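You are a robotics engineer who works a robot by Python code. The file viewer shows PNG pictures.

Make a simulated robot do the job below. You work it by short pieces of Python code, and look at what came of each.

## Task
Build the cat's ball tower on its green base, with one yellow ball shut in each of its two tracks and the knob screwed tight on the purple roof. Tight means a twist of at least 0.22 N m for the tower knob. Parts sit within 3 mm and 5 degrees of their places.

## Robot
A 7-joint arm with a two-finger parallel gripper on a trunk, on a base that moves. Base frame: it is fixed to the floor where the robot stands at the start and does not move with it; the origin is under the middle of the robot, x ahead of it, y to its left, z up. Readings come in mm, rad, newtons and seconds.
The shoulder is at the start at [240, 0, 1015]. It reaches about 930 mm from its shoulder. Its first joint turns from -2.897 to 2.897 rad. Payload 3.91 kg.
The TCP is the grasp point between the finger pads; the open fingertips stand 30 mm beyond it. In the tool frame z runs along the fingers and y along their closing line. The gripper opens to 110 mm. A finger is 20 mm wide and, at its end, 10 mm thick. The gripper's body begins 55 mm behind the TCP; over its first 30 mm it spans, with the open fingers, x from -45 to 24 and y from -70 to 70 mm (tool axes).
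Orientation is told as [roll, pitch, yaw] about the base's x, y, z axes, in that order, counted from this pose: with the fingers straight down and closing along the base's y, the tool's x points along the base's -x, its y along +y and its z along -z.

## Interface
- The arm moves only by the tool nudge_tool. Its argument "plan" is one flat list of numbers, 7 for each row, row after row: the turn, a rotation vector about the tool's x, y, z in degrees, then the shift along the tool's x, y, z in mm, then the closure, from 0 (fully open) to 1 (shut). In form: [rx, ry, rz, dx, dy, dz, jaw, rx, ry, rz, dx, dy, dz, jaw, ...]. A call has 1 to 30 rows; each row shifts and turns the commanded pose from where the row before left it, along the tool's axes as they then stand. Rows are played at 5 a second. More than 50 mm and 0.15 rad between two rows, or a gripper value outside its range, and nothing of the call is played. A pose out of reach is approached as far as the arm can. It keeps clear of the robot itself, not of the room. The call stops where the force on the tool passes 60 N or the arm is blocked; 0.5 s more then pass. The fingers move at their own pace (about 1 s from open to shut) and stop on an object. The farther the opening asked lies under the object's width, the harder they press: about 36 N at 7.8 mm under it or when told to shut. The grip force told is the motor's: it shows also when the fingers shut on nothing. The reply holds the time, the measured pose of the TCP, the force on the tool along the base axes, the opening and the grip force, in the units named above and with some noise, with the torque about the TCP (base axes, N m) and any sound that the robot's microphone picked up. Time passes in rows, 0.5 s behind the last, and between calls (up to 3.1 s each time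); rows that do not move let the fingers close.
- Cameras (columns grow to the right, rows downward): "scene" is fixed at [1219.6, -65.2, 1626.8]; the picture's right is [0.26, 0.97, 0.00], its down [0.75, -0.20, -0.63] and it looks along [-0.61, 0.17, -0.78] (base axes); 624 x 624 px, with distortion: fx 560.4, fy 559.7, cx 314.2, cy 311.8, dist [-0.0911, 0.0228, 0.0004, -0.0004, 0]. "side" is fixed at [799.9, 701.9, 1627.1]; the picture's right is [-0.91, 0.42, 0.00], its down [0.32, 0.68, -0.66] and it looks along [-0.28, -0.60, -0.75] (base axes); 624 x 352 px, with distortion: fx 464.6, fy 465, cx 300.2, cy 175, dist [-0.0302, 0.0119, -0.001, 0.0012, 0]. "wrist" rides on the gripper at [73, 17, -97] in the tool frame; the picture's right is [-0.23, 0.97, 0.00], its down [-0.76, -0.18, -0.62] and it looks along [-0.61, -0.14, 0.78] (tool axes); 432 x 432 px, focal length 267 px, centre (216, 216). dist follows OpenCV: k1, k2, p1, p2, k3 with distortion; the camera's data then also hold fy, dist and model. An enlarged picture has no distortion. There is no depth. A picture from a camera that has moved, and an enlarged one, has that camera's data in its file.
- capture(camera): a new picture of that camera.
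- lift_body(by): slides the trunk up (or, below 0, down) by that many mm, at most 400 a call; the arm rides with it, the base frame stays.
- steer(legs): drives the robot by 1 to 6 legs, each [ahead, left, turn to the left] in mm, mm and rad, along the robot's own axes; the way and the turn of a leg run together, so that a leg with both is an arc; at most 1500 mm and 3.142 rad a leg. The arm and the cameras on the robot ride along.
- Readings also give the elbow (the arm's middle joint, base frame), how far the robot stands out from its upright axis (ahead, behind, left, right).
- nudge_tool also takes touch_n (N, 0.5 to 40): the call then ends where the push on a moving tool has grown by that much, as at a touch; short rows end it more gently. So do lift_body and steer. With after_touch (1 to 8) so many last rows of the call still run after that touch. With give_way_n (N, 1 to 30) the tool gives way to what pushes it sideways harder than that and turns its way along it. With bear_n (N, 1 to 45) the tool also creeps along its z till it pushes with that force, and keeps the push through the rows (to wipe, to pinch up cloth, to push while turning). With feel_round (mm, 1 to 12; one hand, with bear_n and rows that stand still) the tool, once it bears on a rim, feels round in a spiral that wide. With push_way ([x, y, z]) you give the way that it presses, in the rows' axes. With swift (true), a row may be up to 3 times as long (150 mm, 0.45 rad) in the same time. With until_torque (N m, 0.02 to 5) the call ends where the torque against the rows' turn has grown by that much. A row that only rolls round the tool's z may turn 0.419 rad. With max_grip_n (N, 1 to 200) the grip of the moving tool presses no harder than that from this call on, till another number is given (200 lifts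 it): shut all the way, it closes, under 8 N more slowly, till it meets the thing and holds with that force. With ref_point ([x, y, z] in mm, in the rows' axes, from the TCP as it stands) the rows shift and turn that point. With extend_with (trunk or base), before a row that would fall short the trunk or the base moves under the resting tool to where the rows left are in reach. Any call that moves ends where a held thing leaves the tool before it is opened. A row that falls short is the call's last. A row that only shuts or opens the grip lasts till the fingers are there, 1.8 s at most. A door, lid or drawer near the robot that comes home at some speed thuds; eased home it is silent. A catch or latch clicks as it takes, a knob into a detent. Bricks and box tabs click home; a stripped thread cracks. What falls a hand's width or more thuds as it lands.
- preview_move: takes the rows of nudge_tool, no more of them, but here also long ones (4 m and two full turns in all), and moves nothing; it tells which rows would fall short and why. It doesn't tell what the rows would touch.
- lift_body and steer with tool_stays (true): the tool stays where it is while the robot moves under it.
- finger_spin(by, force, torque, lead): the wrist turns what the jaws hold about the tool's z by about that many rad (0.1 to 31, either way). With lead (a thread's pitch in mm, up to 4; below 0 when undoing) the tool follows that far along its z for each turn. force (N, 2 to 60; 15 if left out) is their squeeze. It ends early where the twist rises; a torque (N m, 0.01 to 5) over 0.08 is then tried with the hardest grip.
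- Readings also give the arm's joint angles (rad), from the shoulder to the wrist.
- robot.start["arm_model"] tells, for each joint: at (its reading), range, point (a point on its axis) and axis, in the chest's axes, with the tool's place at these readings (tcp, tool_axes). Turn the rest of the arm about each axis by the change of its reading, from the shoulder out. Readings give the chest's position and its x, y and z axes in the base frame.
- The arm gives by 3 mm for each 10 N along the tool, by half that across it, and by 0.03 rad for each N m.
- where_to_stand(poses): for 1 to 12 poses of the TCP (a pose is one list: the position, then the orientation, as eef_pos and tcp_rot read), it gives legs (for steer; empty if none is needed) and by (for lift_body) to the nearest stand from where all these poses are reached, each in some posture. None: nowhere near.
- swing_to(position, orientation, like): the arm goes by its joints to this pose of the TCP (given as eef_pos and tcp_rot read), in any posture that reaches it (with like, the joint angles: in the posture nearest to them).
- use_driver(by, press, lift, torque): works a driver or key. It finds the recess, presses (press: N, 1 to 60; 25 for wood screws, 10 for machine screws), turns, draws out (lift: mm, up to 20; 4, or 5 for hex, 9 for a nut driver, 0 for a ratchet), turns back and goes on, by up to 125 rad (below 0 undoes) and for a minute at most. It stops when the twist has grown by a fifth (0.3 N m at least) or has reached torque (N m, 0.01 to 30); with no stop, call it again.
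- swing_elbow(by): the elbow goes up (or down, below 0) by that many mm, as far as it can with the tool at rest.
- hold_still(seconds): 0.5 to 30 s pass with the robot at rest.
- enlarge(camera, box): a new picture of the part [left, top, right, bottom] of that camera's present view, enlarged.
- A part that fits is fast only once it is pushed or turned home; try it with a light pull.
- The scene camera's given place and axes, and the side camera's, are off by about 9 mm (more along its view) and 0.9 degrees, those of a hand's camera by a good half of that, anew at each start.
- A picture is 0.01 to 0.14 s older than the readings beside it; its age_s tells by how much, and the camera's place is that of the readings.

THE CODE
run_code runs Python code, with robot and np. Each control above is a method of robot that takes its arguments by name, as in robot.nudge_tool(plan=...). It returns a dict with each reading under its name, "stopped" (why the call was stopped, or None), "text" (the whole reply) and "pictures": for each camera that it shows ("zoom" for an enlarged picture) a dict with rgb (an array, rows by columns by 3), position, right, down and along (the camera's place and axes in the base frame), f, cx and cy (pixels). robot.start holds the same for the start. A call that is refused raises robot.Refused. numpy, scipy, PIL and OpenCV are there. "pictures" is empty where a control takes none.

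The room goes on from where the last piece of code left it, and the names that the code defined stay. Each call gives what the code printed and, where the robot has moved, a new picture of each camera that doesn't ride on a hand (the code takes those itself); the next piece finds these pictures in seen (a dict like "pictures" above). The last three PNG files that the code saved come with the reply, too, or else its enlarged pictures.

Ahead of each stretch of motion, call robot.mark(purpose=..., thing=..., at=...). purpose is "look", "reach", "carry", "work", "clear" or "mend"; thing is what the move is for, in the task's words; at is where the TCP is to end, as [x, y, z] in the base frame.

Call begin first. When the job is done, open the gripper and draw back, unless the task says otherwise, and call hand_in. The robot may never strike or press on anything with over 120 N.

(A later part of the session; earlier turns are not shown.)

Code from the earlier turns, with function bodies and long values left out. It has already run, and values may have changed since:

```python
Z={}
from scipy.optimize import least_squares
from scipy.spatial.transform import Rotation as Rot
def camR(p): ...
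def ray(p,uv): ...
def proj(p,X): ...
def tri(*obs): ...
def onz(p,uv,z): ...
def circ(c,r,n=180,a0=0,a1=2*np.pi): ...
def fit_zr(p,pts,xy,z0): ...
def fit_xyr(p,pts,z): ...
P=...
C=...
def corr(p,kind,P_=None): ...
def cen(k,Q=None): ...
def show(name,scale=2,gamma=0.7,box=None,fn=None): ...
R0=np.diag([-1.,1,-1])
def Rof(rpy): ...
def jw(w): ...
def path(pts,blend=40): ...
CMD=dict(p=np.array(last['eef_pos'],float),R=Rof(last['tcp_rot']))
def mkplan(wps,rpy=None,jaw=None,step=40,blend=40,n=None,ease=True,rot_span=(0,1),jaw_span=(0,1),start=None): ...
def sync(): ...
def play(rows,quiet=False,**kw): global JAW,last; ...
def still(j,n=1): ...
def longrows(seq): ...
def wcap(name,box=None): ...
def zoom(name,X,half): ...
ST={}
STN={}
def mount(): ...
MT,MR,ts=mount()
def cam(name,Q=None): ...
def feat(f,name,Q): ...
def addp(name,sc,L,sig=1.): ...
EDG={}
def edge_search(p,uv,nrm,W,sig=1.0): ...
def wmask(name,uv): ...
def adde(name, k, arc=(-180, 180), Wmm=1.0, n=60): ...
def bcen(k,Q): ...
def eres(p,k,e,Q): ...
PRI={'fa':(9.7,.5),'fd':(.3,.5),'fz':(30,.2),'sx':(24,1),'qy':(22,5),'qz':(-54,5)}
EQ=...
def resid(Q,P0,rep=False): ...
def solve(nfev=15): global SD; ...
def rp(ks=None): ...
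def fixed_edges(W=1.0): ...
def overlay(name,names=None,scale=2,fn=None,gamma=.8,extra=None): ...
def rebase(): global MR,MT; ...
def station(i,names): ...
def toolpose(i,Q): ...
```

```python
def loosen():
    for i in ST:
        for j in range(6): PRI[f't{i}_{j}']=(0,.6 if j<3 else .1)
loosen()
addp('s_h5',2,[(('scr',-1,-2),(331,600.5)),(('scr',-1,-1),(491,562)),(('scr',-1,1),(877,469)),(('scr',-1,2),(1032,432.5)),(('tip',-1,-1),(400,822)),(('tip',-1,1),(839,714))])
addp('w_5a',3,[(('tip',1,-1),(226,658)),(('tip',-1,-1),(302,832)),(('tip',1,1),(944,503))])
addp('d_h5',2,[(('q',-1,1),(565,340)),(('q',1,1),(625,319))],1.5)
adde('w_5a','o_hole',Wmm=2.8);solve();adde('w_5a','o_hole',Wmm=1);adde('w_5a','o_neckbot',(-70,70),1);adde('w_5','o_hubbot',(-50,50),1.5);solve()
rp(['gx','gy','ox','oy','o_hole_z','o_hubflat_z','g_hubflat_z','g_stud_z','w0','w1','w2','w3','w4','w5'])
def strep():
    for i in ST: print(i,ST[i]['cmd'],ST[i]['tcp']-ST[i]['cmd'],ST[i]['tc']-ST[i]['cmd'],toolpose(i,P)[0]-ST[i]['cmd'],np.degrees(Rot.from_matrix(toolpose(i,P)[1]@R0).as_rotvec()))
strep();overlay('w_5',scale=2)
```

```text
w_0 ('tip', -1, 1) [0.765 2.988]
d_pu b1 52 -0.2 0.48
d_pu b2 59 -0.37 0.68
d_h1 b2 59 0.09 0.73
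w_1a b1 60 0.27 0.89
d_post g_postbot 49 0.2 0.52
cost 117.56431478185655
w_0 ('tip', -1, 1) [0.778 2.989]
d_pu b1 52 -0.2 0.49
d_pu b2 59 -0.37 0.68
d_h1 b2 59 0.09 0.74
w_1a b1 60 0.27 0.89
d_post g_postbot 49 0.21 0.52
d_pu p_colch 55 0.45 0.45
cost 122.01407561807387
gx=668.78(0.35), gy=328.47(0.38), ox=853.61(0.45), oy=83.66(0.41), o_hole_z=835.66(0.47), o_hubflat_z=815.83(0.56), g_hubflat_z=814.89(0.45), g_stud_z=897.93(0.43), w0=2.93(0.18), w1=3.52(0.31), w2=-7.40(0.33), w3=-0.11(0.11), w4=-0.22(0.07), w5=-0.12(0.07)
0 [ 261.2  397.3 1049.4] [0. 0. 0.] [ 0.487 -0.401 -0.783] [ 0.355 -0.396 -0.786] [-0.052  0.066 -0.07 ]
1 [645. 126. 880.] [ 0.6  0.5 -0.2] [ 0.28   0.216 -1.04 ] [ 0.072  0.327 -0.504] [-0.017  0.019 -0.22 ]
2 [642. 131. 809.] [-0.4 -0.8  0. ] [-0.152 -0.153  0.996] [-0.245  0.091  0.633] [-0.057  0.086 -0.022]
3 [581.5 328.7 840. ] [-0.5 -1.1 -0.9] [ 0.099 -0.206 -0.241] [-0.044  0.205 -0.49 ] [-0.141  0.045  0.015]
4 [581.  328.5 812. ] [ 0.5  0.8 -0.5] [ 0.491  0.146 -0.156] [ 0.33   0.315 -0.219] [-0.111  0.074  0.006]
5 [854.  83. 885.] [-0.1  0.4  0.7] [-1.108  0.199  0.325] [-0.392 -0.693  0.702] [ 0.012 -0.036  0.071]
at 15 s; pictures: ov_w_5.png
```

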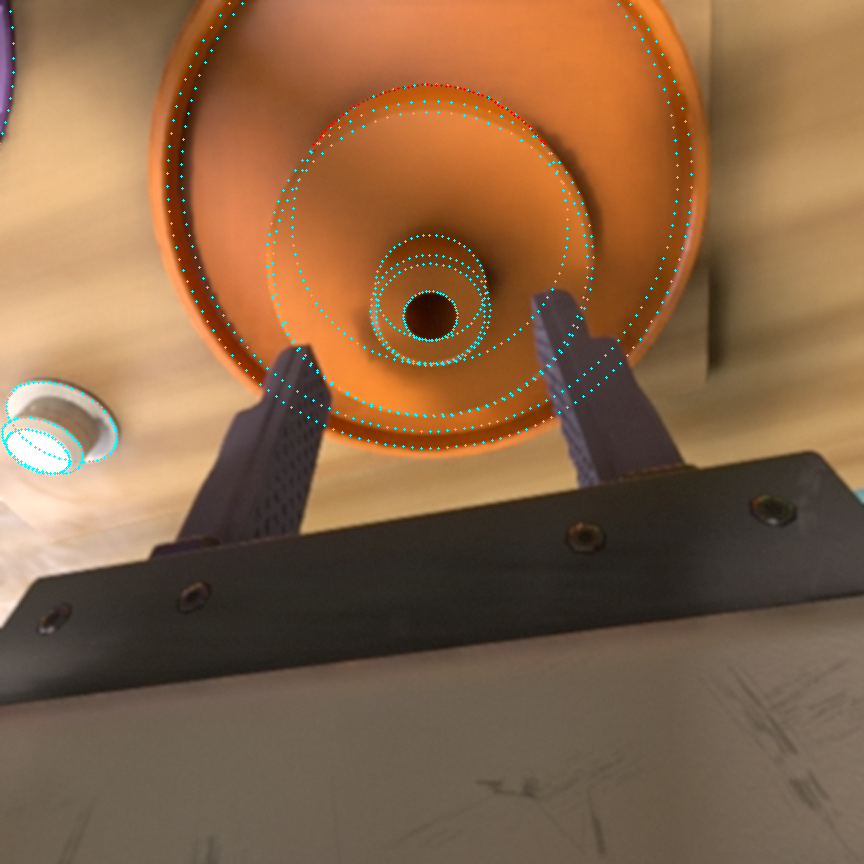

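```python
robot.mark(purpose='reach',thing='orange track tier',at=[853.9,84.1,847.5])
r=play(mkplan([[853.9,84.1,847.5]],jaw=jw(56),n=4)+still(jw(56))+still(1.0),max_grip_n=200)
wcap('w_6');wcap('w_6a',[140,120,290,270]);station(6,['w_6','w_6a'])
def held(name,k,arc=(-180,180),zt=None,uv0=None,W=(2.5,1.0)):
    # centre of circle k in the tool frame, circle taken as level
    p=cam(name);t,R=toolpose(STN[name],P);r=P[k+'_r'];c=t+R@np.array([0,0,zt])
    for w in W:
        d=p['position']-c;a0=np.arctan2(d[1],d[0]);X=circ(c,r,90,a0+np.radians(arc[0]),a0+np.radians(arc[1]))
        uv=proj(p,X);tg=np.gradient(uv,axis=0);tg/=np.linalg.norm(tg,axis=1)[:,None];ok=wmask(name,uv)
        e=edge_search(p,uv[ok],np.c_[-tg[:,1],tg[:,0]][ok],w*p['f']/((c-p['position'])@p['along']))
        o=C[k][0]
        s=least_squares(lambda x:eres(p,k,e,{**P,o+'x':x[0],o+'y':x[1],k+'_z':x[2]}),c,loss='cauchy',f_scale=.6);cf=s.x
        s=least_squares(lambda x:eres(p,k,e,{**P,o+'x':x[0],o+'y':x[1],k+'_z':c[2]}),c[:2],loss='cauchy',f_scale=.6);c=np.r_[s.x,c[2]]
    print(name,k,'offset from TCP (base axes): fixed z',c-t,'free',cf-t,'px',proj(p,cf)[0],len(e),np.median(np.abs(s.fun)).round(2));return c-t
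held('w_6a','o_hole',zt=toolpose(6,P)[0][2]-P['o_hole_z'])
overlay('w_6a')
```

```text
time: 16.6
eef_pos: [853.0, 84.0, 846.4]
tcp_rot: [-0.001, 0.003, 0.003]
force: [-0.6, 0.8, -0.1]
mean force: [-0.01, -0.18, 0.08]
torque: [-0.11, -0.03, 0.04]
gripper_width: 37.3
grip_force: 36.5
joint angles: [0.501, 1.623, -1.541, 1.274, -1.527, 1.618, -2.37]
elbow: [574.1, -139.9, 1033.9]
joints allow a turn about the tool's z of: [5.411, -0.524]
trunk travel left (down, up): [-530.0, 152.0]
robot x, y, heading: [-0.7, -0.9, 0.001]
stands out: [905.0, 340.0, 340.0, 340.0]
chest position: [139.7, 0.4, 1015.4]
chest axes: [[1.0, 0.0, 0.0], [0.0, 1.0, 0.0], [0.0, 0.0, 1.0]]
stopped: None | cmd [853.9  84.1 847.5] pics []
w_6a o_hole offset from TCP (base axes): fixed z [  0.297   0.25  -11.626] free [  0.31    0.247 -11.647] px [210.774 208.574] 90 0.03
at 17 s; pictures: scene, side, ov_w_6a.png
```

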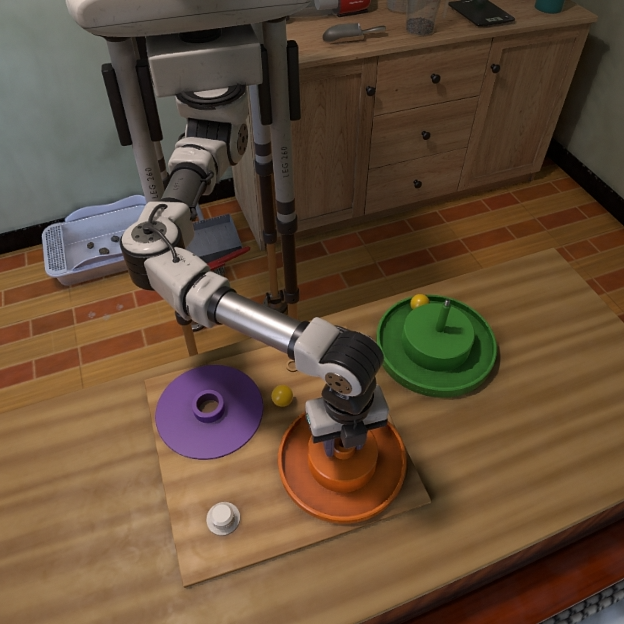

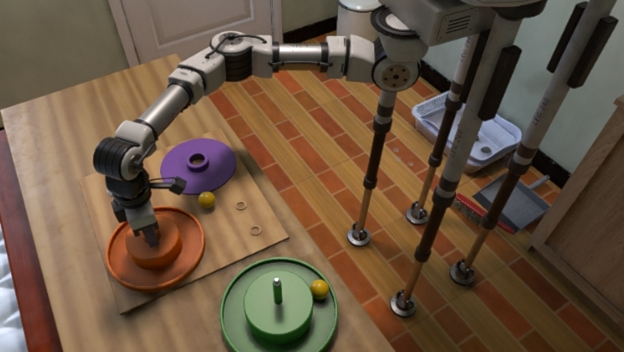

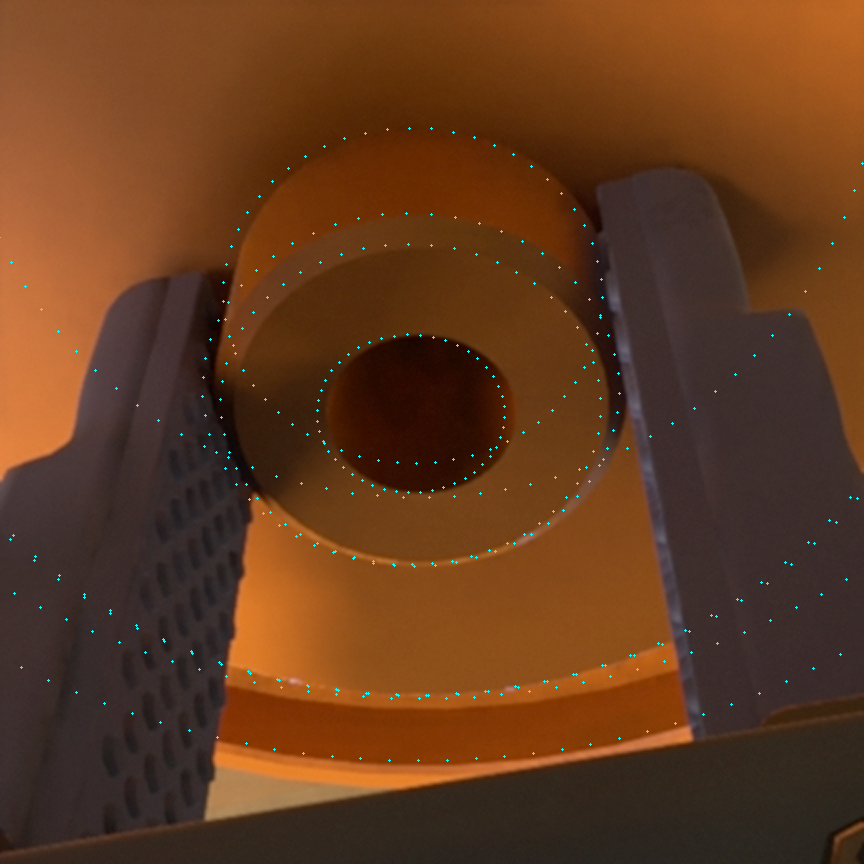

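```python
robot.mark(purpose='carry',thing='orange track tier',at=[668.5,328.1,894.5])
r=play(mkplan([[853.9,84.1,910],[775,188,1004],[668.5,328.1,1006],[668.5,328.1,985]],blend=[40,50,20],step=30))
wcap('w_7');wcap('w_7a',[140,120,290,270]);zoom('s_h7',[668.5,328,935],80);zoom('d_h7',[668.5,328,950],85);zoom('s_h7b',[668.5,328,990],52);station(7,['w_7','w_7a','s_h7','d_h7','s_h7b'])
held('w_7a','o_hole',zt=11.63)
for n in ['w_6','w_7']: held(n,'o_hubbot',arc=(-45,45),zt=11.63+64)
def shifted(o,t,ref,zt): return np.vstack([circ([t[0],t[1],t[2]-zt+P[k+'_z']-P[ref+'_z']],P[k+'_r'],100) for k in C if C[k][0]==o])
X=shifted('o',toolpose(7,P)[0]+[.3,.25,0],'o_hole',11.63);G=[k for k in C if k[0]=='g']
overlay('s_h7',names=G,extra=X);overlay('d_h7',names=G,extra=X);overlay('w_7',names=[],extra=X)
```

```text
time: 20.2
eef_pos: [668.7, 327.3, 983.6]
tcp_rot: [-0.001, 0.003, 0.002]
force: [0.3, 0.1, -1.9]
torque: [0.01, 0.0, -0.02]
gripper_width: 37.3
grip_force: 36.0
joint angles: [0.147, 1.838, -1.395, 1.531, -1.302, 1.751, -1.712]
elbow: [587.5, -16.4, 1115.6]
joints allow a turn about the tool's z of: [4.712, -1.222]
trunk travel left (down, up): [-530.0, 152.0]
robot x, y, heading: [-0.7, -0.9, 0.001]
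stands out: [714.0, 340.0, 384.0, 340.0]
chest position: [139.9, -0.7, 1014.5]
chest axes: [[1.0, 0.0, -0.0002], [0.0, 1.0, 0.0], [0.0002, 0.0, 1.0]]
stopped: None | cmd [668.5 328.1 985. ] pics []
w_7a o_hole offset from TCP (base axes): fixed z [  0.382   0.404 -11.63 ] free [  0.437   0.393 -11.717] px [210.888 208.711] 90 0.22
w_6 o_hubbot offset from TCP (base axes): fixed z [  0.779   0.029 -75.63 ] free [  0.354   0.261 -70.639] px [213.399 145.8  ] 81 0.22
w_7 o_hubbot offset from TCP (base axes): fixed z [  0.773   0.674 -75.63 ] free [  0.64    0.694 -74.056] px [214.16  144.141] 87 0.15
at 20 s; pictures: scene, side, ov_s_h7.png, ov_d_h7.png, ov_w_7.png
```

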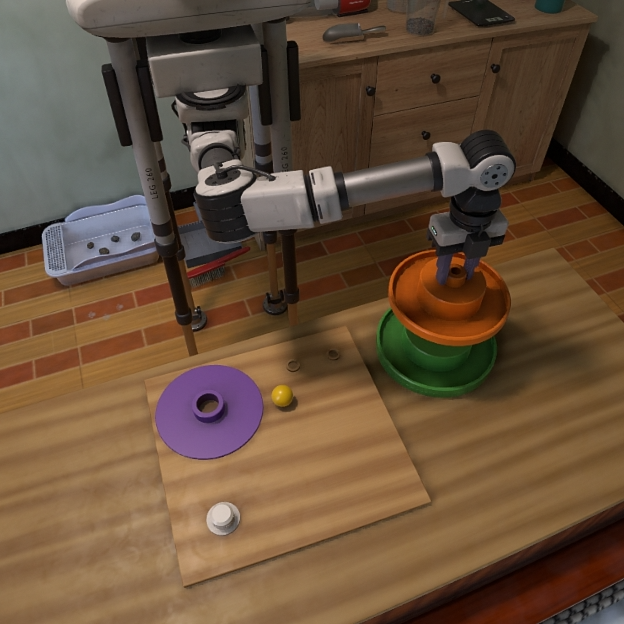

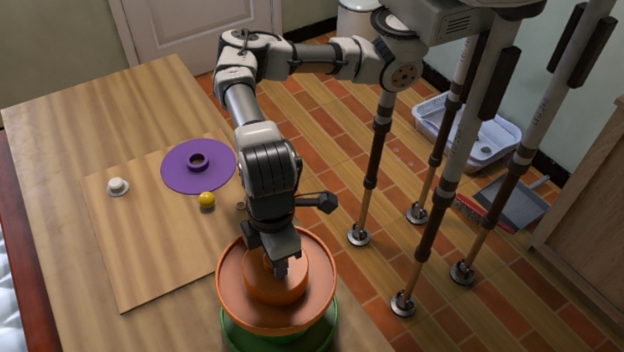

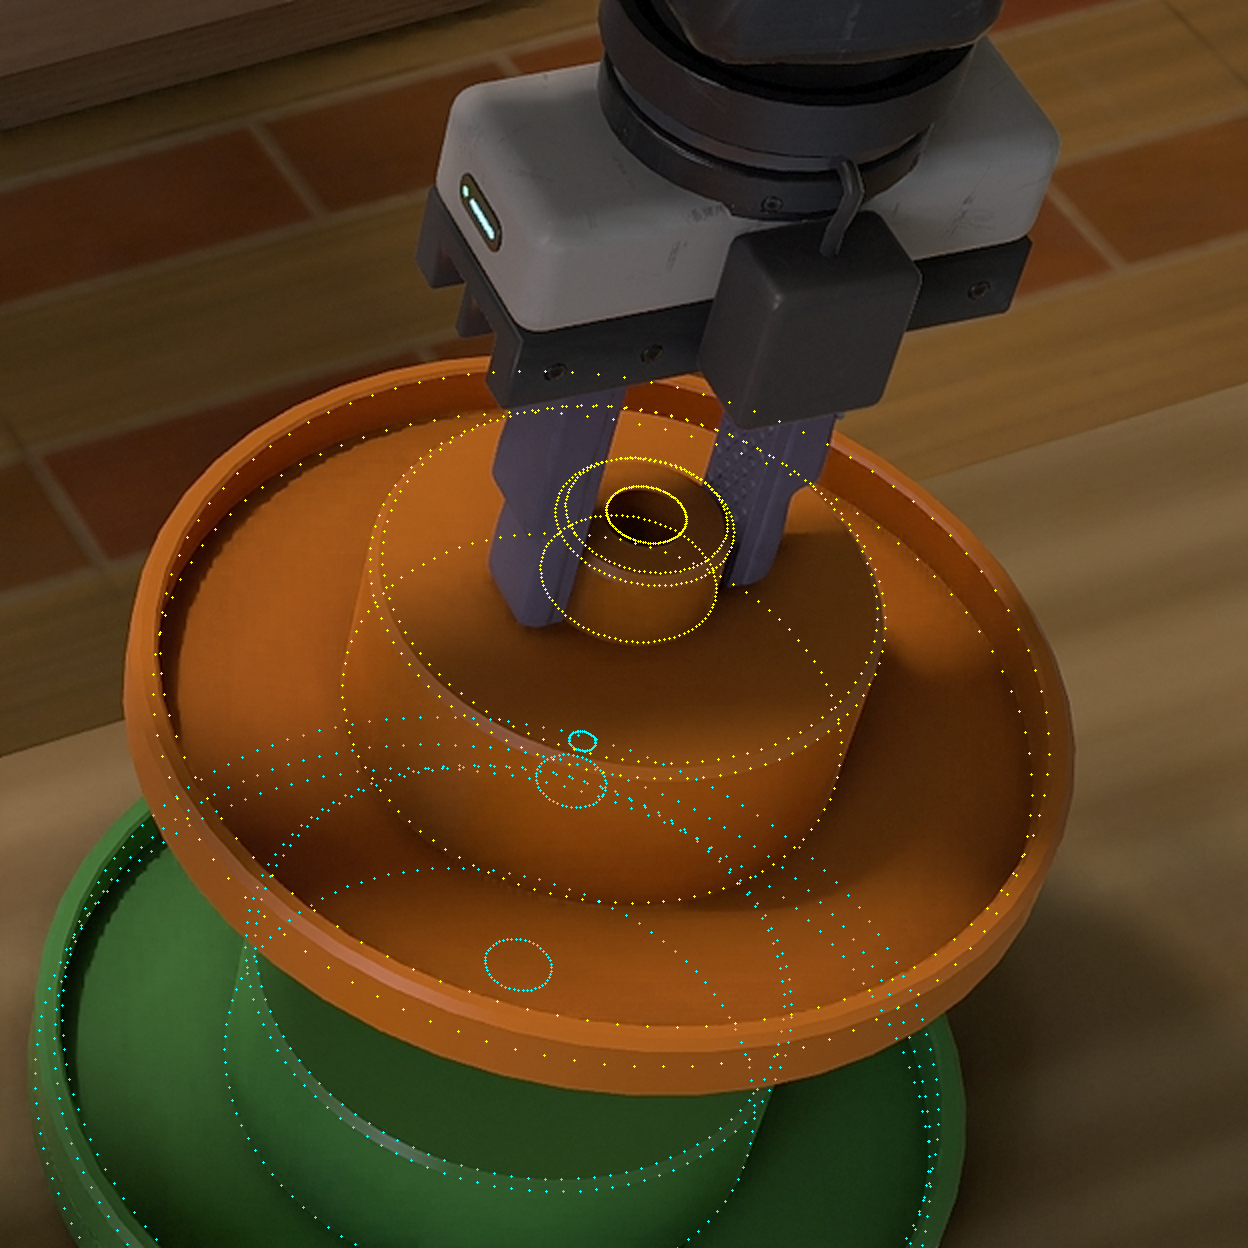

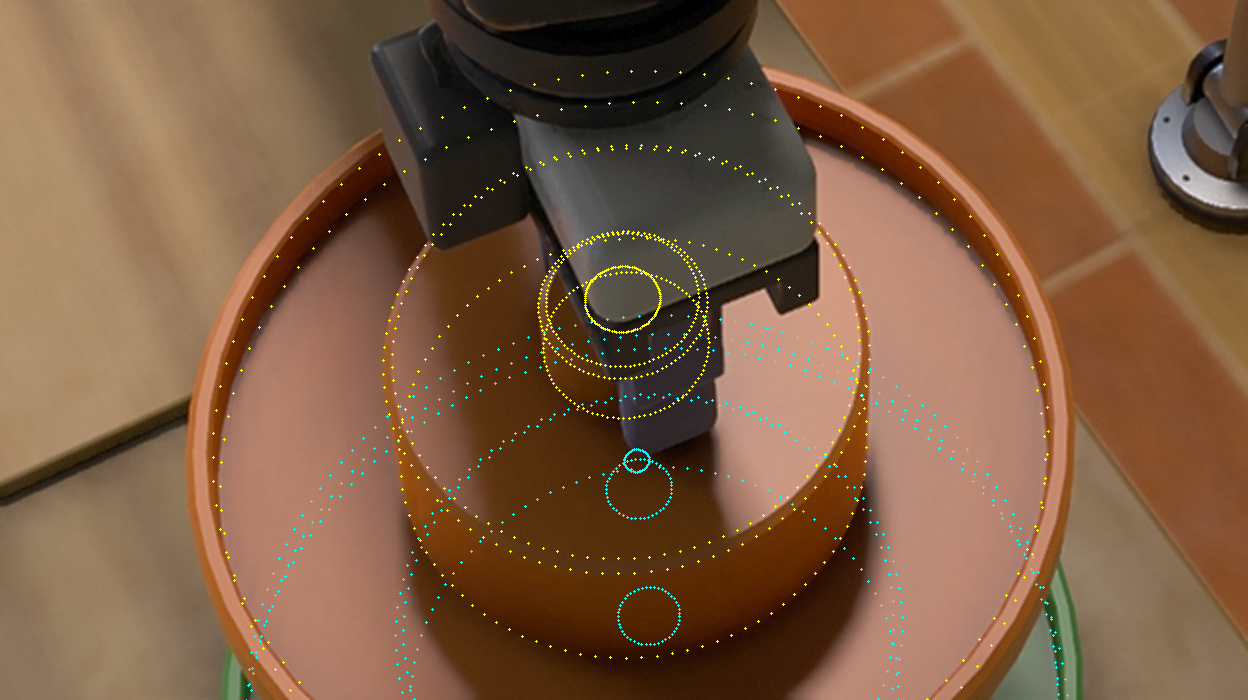

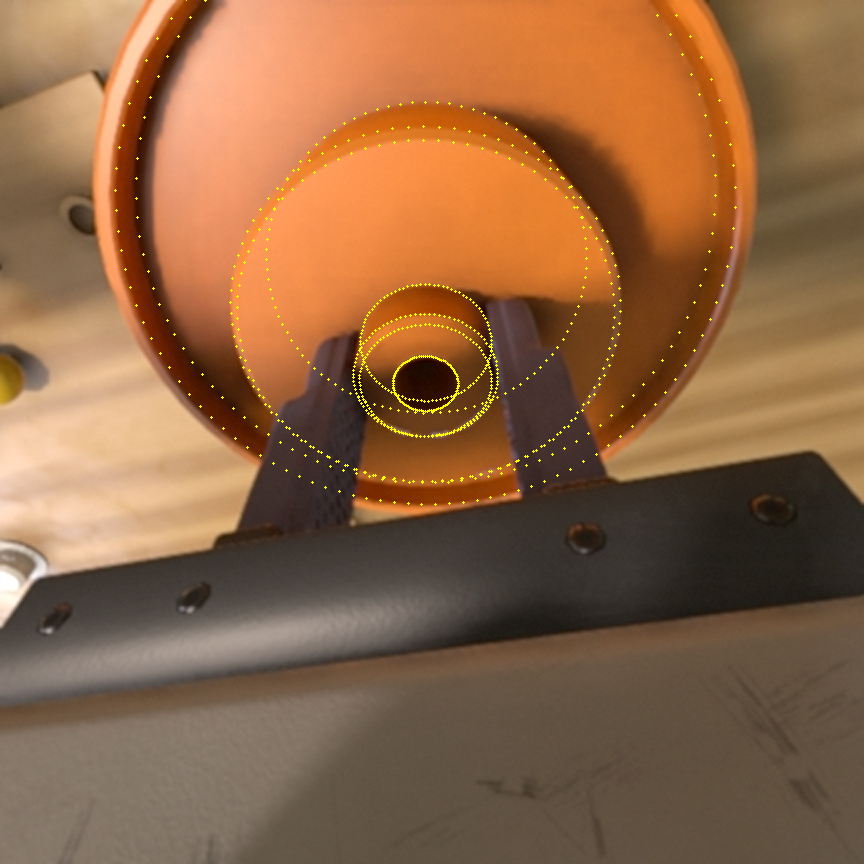

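```python
def locate(o,ref,c0,spec,Ws=(1.3,.8)):
    c=np.array(c0,float)
    def Qof(c): return {**P,o+'x':c[0],o+'y':c[1],**{k+'_z':c[2]+P[k+'_z']-P[ref+'_z'] for k in C if C[k][0]==o}}
    for w in Ws:
        E=[];Q=Qof(c)
        for name,k,arc in spec:
            p=cam(name);cc=cen(k,Q);d=p['position']-cc;a0=np.arctan2(d[1],d[0]);X=circ(cc,P[k+'_r'],60,a0+np.radians(arc[0]),a0+np.radians(arc[1]))
            uv=proj(p,X);tg=np.gradient(uv,axis=0);tg/=np.linalg.norm(tg,axis=1)[:,None];ok=wmask(name,uv)
            e=edge_search(p,uv[ok],np.c_[-tg[:,1],tg[:,0]][ok],max(2,w*p['f']/((cc-p['position'])@p['along'])))
            if len(e)>3: E.append((name,p,k,e))
        s=least_squares(lambda x:np.concatenate([eres(p,k,e,Qof(x)) for _,p,k,e in E]),c,loss='cauchy',f_scale=.6);c=s.x
    print([(n,k,len(e),float(np.median(np.abs(eres(p,k,e,Qof(c)))).round(2))) for n,p,k,e in E]);return c
c0=toolpose(7,P)[0]+[.3,.25,-11.63];print('model',c0,'post',P['gx'],P['gy'])
print(locate('o','o_hole',c0,[('s_h7','o_hubch',(-100,100)),('d_h7','o_hubch',(-110,110)),('s_h7b','o_hole',(-180,180))]))
print(locate('o','o_hole',c0,[('s_h7','o_hubbot',(-80,80)),('d_h7','o_hubbot',(-80,80))]))
```

```text
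model [669.021 328.17  972.525] post 668.78422311873 328.4733093329945
[('s_h7', 'o_hubch', 58, 0.24), ('d_h7', 'o_hubch', 55, 0.23), ('s_h7b', 'o_hole', 55, 0.39)]
[668.888 327.921 971.447]
[('s_h7', 'o_hubbot', 50, 0.24), ('d_h7', 'o_hubbot', 49, 0.24)]
[668.904 327.952 971.314]
at 20 s; pictures: none, as the robot has not moved
```

```python
robot.mark(purpose='carry',thing='orange track tier',at=[668.4,328.5,895])
r=play(mkplan([[668.4,328.5,977],[668.4,328.5,893]],n=20,blend=2),touch_n=7)
wcap('w_8');wcap('w_8a',[140,120,290,270]);zoom('s_h8',[668.5,328,850],80);zoom('d_h8',[668.5,328,870],85);station(8,['w_8','w_8a','s_h8','d_h8'])
show('w_8a');show('s_h8')
```

```text
time: 24.7
eef_pos: [668.2, 329.2, 893.8]
tcp_rot: [-0.001, 0.002, 0.003]
force: [-0.3, 0.7, 2.7]
torque: [0.04, -0.17, 0.05]
gripper_width: 37.3
grip_force: 36.3
joint angles: [0.169, 1.726, -1.503, 1.623, -1.41, 1.63, -1.681]
elbow: [595.9, -27.6, 1072.2]
joints allow a turn about the tool's z of: [4.712, -1.222]
trunk travel left (down, up): [-530.0, 152.0]
robot x, y, heading: [-0.7, -0.9, 0.001]
stands out: [714.0, 340.0, 384.0, 340.0]
chest position: [139.6, -0.7, 1014.6]
chest axes: [[1.0, 0.0001, 0.0001], [-0.0001, 1.0, 0.0], [-0.0001, 0.0, 1.0]]
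stopped: None | cmd [668.4 328.5 893. ] pics []
at 25 s; pictures: scene, side, sh_w_8a.png, sh_s_h8.png
```

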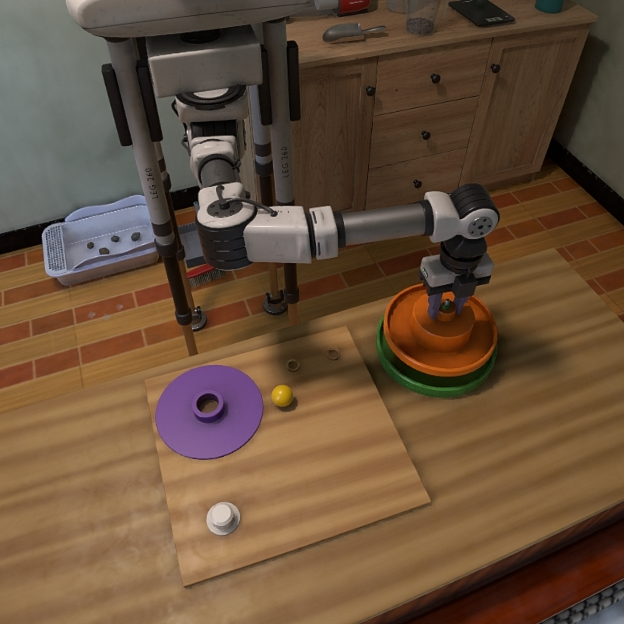

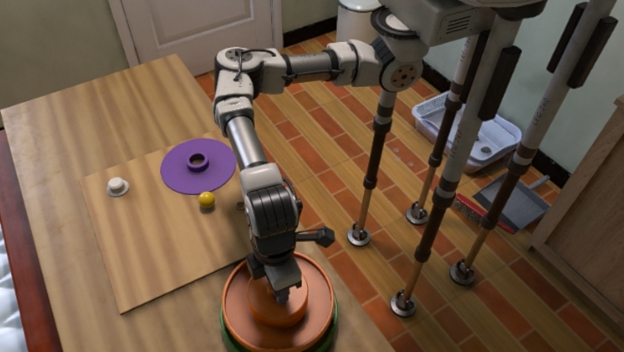

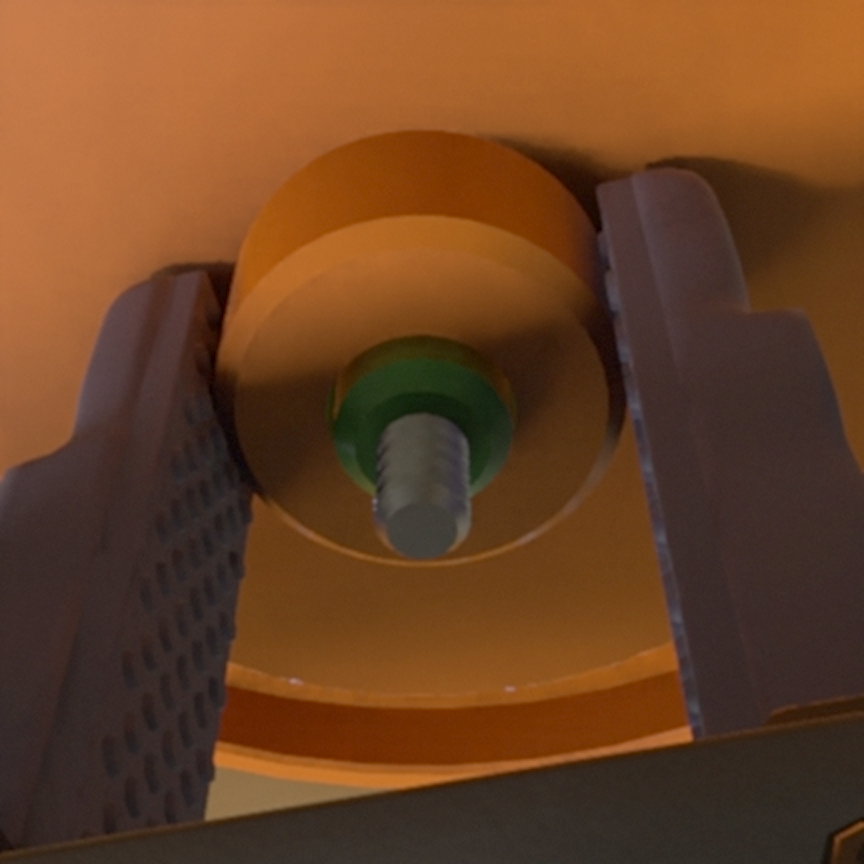

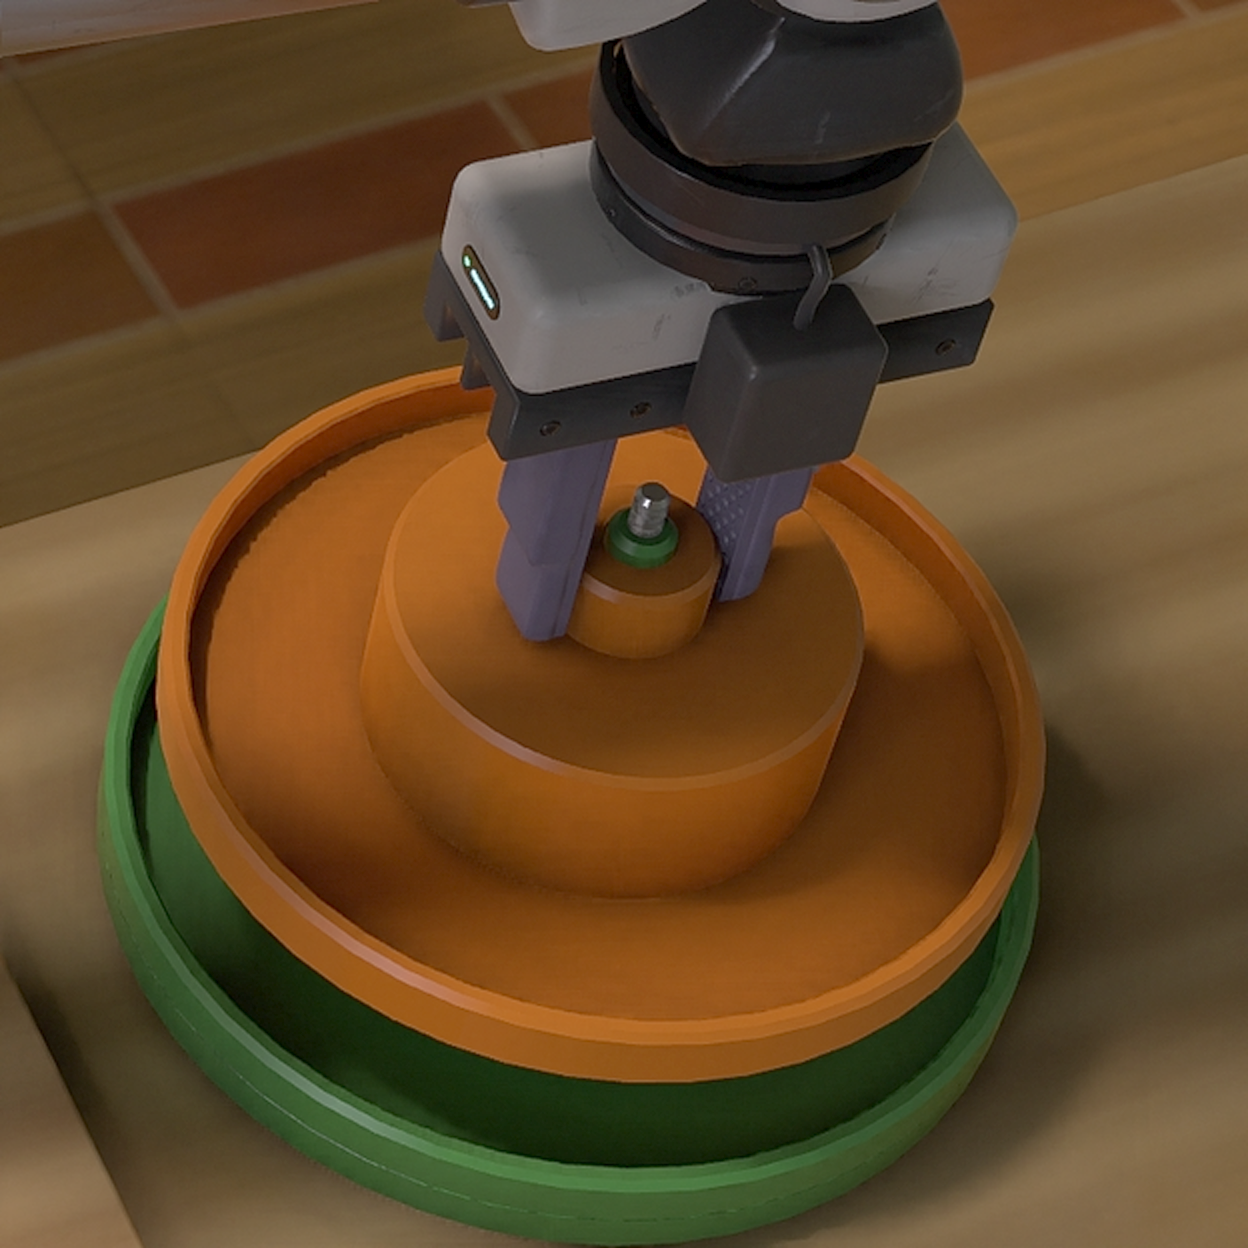

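```python
stud8=held('w_8a','g_stud',zt=-3.6,W=(.8,.4));print(toolpose(8,P)[0])
print(locate('o','o_hole',[P['gx'],P['gy'],883],[('s_h8','o_hubch',(-100,100)),('d_h8','o_hubch',(-110,110))]))
print(locate('g','g_stud',[P['gx'],P['gy'],P['g_stud_z']],[('s_h8','g_stud',(-180,180)),('s_h8','g_postch',(-100,100)),('w_8a','g_stud',(-180,180))],Ws=(.5,.4)))
rp(['b2x','b2y','bz','px','py','p_hole_z','p_colbot_z','kx','ky','k_top_z','k_fl_z'])
robot.mark(purpose='clear',thing='orange track tier',at=[668.4,328.5,945])
play(still(jw(58)),quiet=True) if False else None
rows=still(jw(58));JAW=jw(58);rows+=mkplan([[668.4,328.5,945]],n=3)
r=play(rows,quiet=True);print(r['eef_pos'],r['gripper_width'],r['force'],r['stopped'])
wcap('w_9');wcap('w_9a',[160,100,272,212]);zoom('s_h9',[668.5,328,900],52);zoom('d_h9',[668.5,328,870],85);station(9,['w_9','w_9a','s_h9','d_h9'])
assert r['stopped'] is None and r['eef_pos'][2]>940
b=[P['b2x']+.2,P['b2y']+.2]
robot.mark(purpose='reach',thing='second yellow ball',at=[b[0],b[1],808])
r=play(mkplan([[680,250,950],[*b,890],[*b,808]],blend=[40,45],step=38)+still(JAW)+still(1.0),max_grip_n=15)
wcap('w_10');station(10,['w_10']);show('w_9');overlay('w_10')
```

```text
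w_8a g_stud offset from TCP (base axes): fixed z [-0.352 -0.457  3.6  ] free [-0.398 -0.444  3.667] px [204.17  257.131] 31 0.51
[668.18  329.058 893.341]
[('s_h8', 'o_hubch', 57, 0.13), ('d_h8', 'o_hubch', 51, 0.21)]
[668.767 328.48  880.924]
[('s_h8', 'g_stud', 56, 0.25), ('s_h8', 'g_postch', 60, 0.24), ('w_8a', 'g_stud', 20, 0.67)]
[668.959 328.447 897.983]
b2x=716.97(0.41), b2y=15.74(0.42), bz=787.13(0.48), px=701.22(0.50), py=-113.45(0.58), p_hole_z=791.37(0.53), p_colbot_z=771.47(0.58), kx=900.20(0.60), ky=-121.36(0.64), k_top_z=794.00(0.54), k_fl_z=771.89(0.60)
[668.8, 329.1, 944.1] 58.3 [0.3, 0.1, 0.4] None
time: 31.7
eef_pos: [716.5, 18.3, 807.8]
tcp_rot: [-0.001, 0.002, 0.002]
force: [0.2, 0.5, 0.1]
mean force: [-0.01, 0.1, -0.01]
torque: [-0.03, 0.01, -0.05]
gripper_width: 36.6
grip_force: 13.3
joint angles: [0.911, 1.564, -1.571, 1.894, -1.576, 1.574, -2.162]
elbow: [484.8, -262.6, 1012.9]
joints allow a turn about the tool's z of: [5.236, -0.698]
trunk travel left (down, up): [-529.0, 153.0]
robot x, y, heading: [-0.7, -0.9, 0.001]
stands out: [768.0, 340.0, 340.0, 340.0]
chest position: [139.7, -0.7, 1014.5]
chest axes: [[1.0, 0.0, 0.0], [0.0, 1.0, 0.0], [0.0, 0.0, 1.0]]
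stopped: None | cmd [717.168  15.936 808.   ] pics []
at 32 s; pictures: scene, side, sh_w_9.png, ov_w_10.png
```

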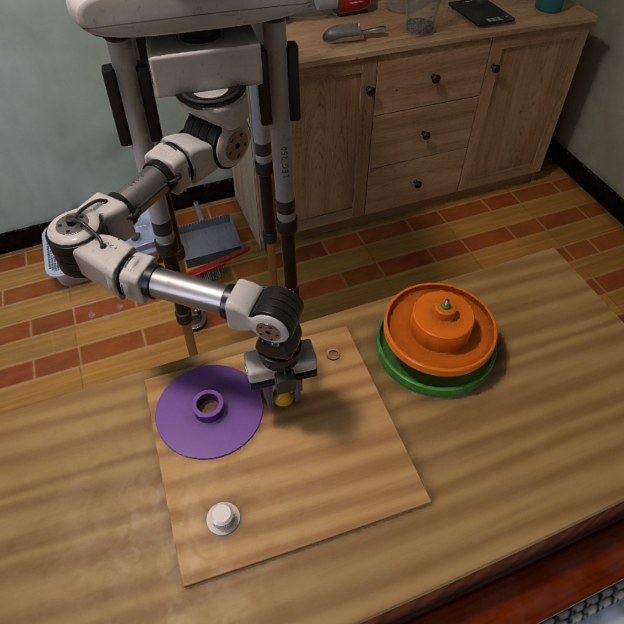

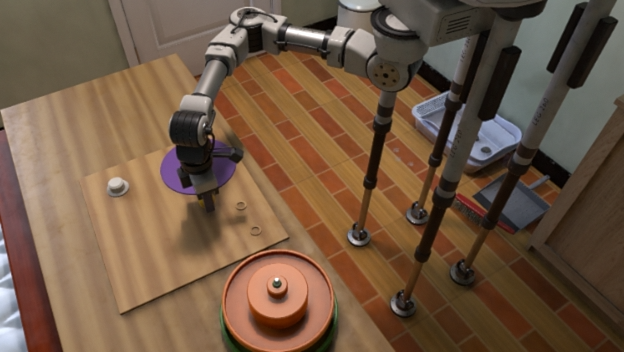

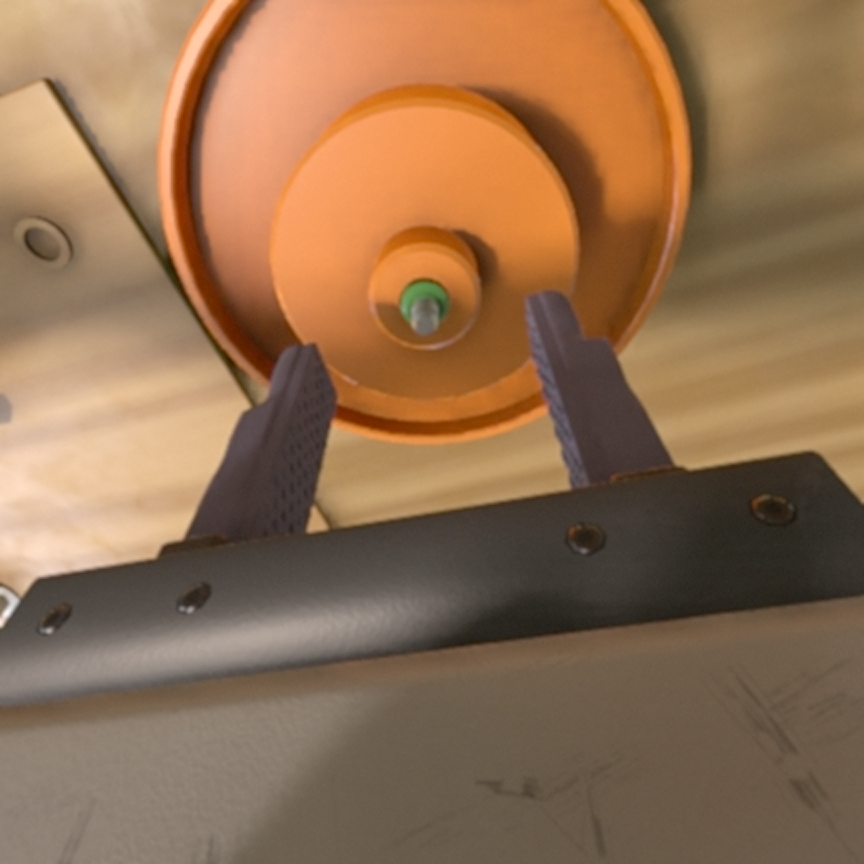

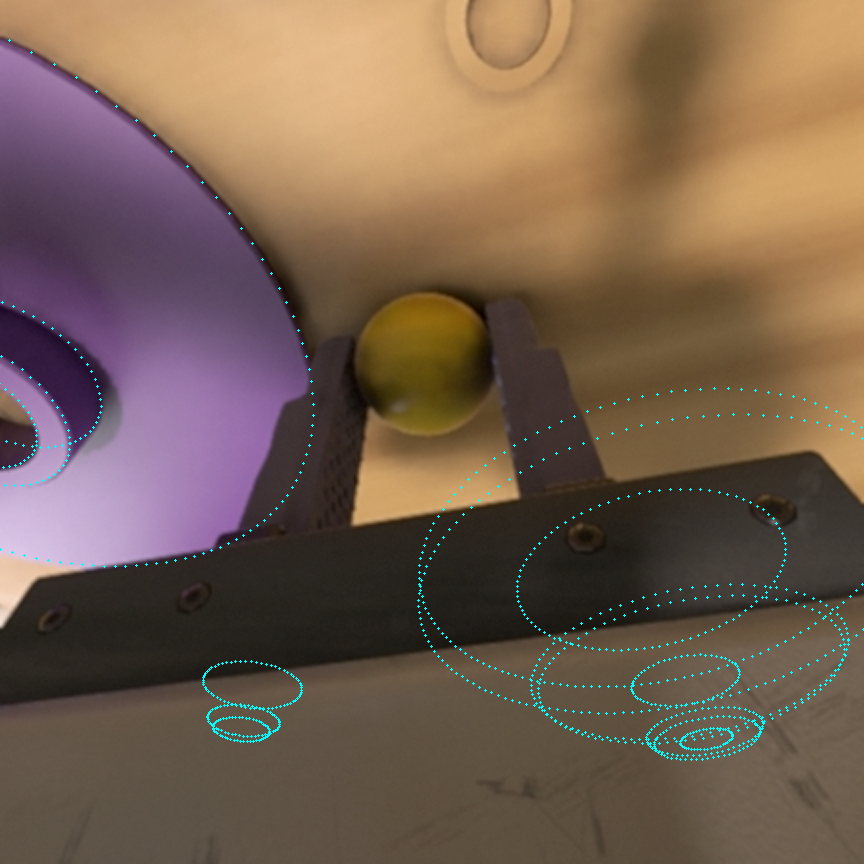

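```python
zoom('s_h10',[717,16,830],52);station(10,['s_h10'])
strep()
print(locate('o','o_hole',[P['gx'],P['gy'],881],[('s_h9','o_hubch',(-100,100)),('d_h9','o_hubch',(-110,110)),('s_h9','o_neckch',(-90,90)),('d_h9','o_neckch',(-90,90))]))
print(locate('o','o_hole',[P['gx'],P['gy'],881],[('s_h8','o_hubbot',(-80,80)),('d_h9','o_hubbot',(-80,80))]))
X=np.array([feat(f,'s_h10',P) for f in [('scr',-1,-2),('scr',-1,-1),('scr',-1,1),('scr',-1,2),('tip',-1,-1),('tip',-1,1)]])
overlay('s_h10',names=[],extra=X);print(proj(cam('s_h10'),X)*2)
X=np.array([feat(f,'s_h9',P) for f in [('scr',-1,-2),('scr',-1,-1),('scr',-1,1),('scr',-1,2),('tip',-1,-1),('tip',-1,1)]]);print(proj(cam('s_h9'),X)*2)
overlay('s_h9',names=['g_stud','g_postch'],extra=np.vstack([X,shifted('o',[668.77,328.48,880.9],'o_hole',0)]))
```

```text
0 [ 261.2  397.3 1049.4] [0. 0. 0.] [ 0.174 -0.732 -0.954] [ 0.251 -0.506 -0.843] [-0.07   0.08  -0.064]
1 [645. 126. 880.] [ 0.6  0.5 -0.2] [-0.033 -0.114 -1.212] [-0.032  0.217 -0.561] [-0.035  0.033 -0.215]
2 [642. 131. 809.] [-0.4 -0.8  0. ] [-0.465 -0.484  0.825] [-0.35  -0.019  0.576] [-0.074  0.1   -0.017]
3 [581.5 328.7 840. ] [-0.5 -1.1 -0.9] [-0.214 -0.537 -0.412] [-0.148  0.095 -0.547] [-0.158  0.059  0.021]
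4 [581.  328.5 812. ] [ 0.5  0.8 -0.5] [ 0.179 -0.186 -0.326] [ 0.226  0.205 -0.275] [-0.128  0.089  0.011]
5 [854.  83. 885.] [-0.1  0.4  0.7] [-1.419 -0.132  0.153] [-0.496 -0.803  0.645] [-0.006 -0.022  0.077]
6 [853.9  84.1 847.5] [-0.9 -0.1 -1.1] [-0.264  0.608  0.538] [-0.388  0.169 -0.187] [-0.024  0.138  0.152]
7 [668.5 328.1 985. ] [ 0.2 -0.8 -1.4] [ 0.324  0.229 -1.008] [ 0.175 -0.19  -0.803] [-0.039  0.198  0.111]
8 [668.4 328.5 893. ] [-0.2  0.7  0.8] [-0.631  0.976  0.277] [-0.277  0.559  0.359] [-0.015  0.131  0.166]
9 [668.4 328.5 945. ] [ 0.4  0.6 -0.9] [ 0.821  1.092 -0.664] [ 0.407  0.564 -0.521] [-0.059  0.078  0.085]
10 [717.168  15.936 808.   ] [-0.668  2.364 -0.2  ] [ 0.453  1.848 -0.919] [-0.072  1.404 -0.373] [-0.044  0.057  0.14 ]
[('s_h9', 'o_hubch', 58, 0.13), ('d_h9', 'o_hubch', 54, 0.18), ('s_h9', 'o_neckch', 57, 0.14), ('d_h9', 'o_neckch', 29, 0.21)]
[668.681 328.366 880.904]
[('s_h8', 'o_hubbot', 49, 0.23), ('d_h9', 'o_hubbot', 54, 0.26)]
[668.787 328.334 880.754]
[[333.69  672.111]
 [484.821 638.208]
 [848.194 556.694]
 [995.319 523.69 ]
 [543.178 900.265]
 [795.623 841.82 ]]
[[ 527.29   279.07 ]
 [ 672.062  250.323]
 [1020.037  181.229]
 [1160.883  153.262]
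 [ 476.771  647.13 ]
 [ 857.144  567.826]]
at 32 s; pictures: ov_s_h10.png, ov_s_h9.png
```

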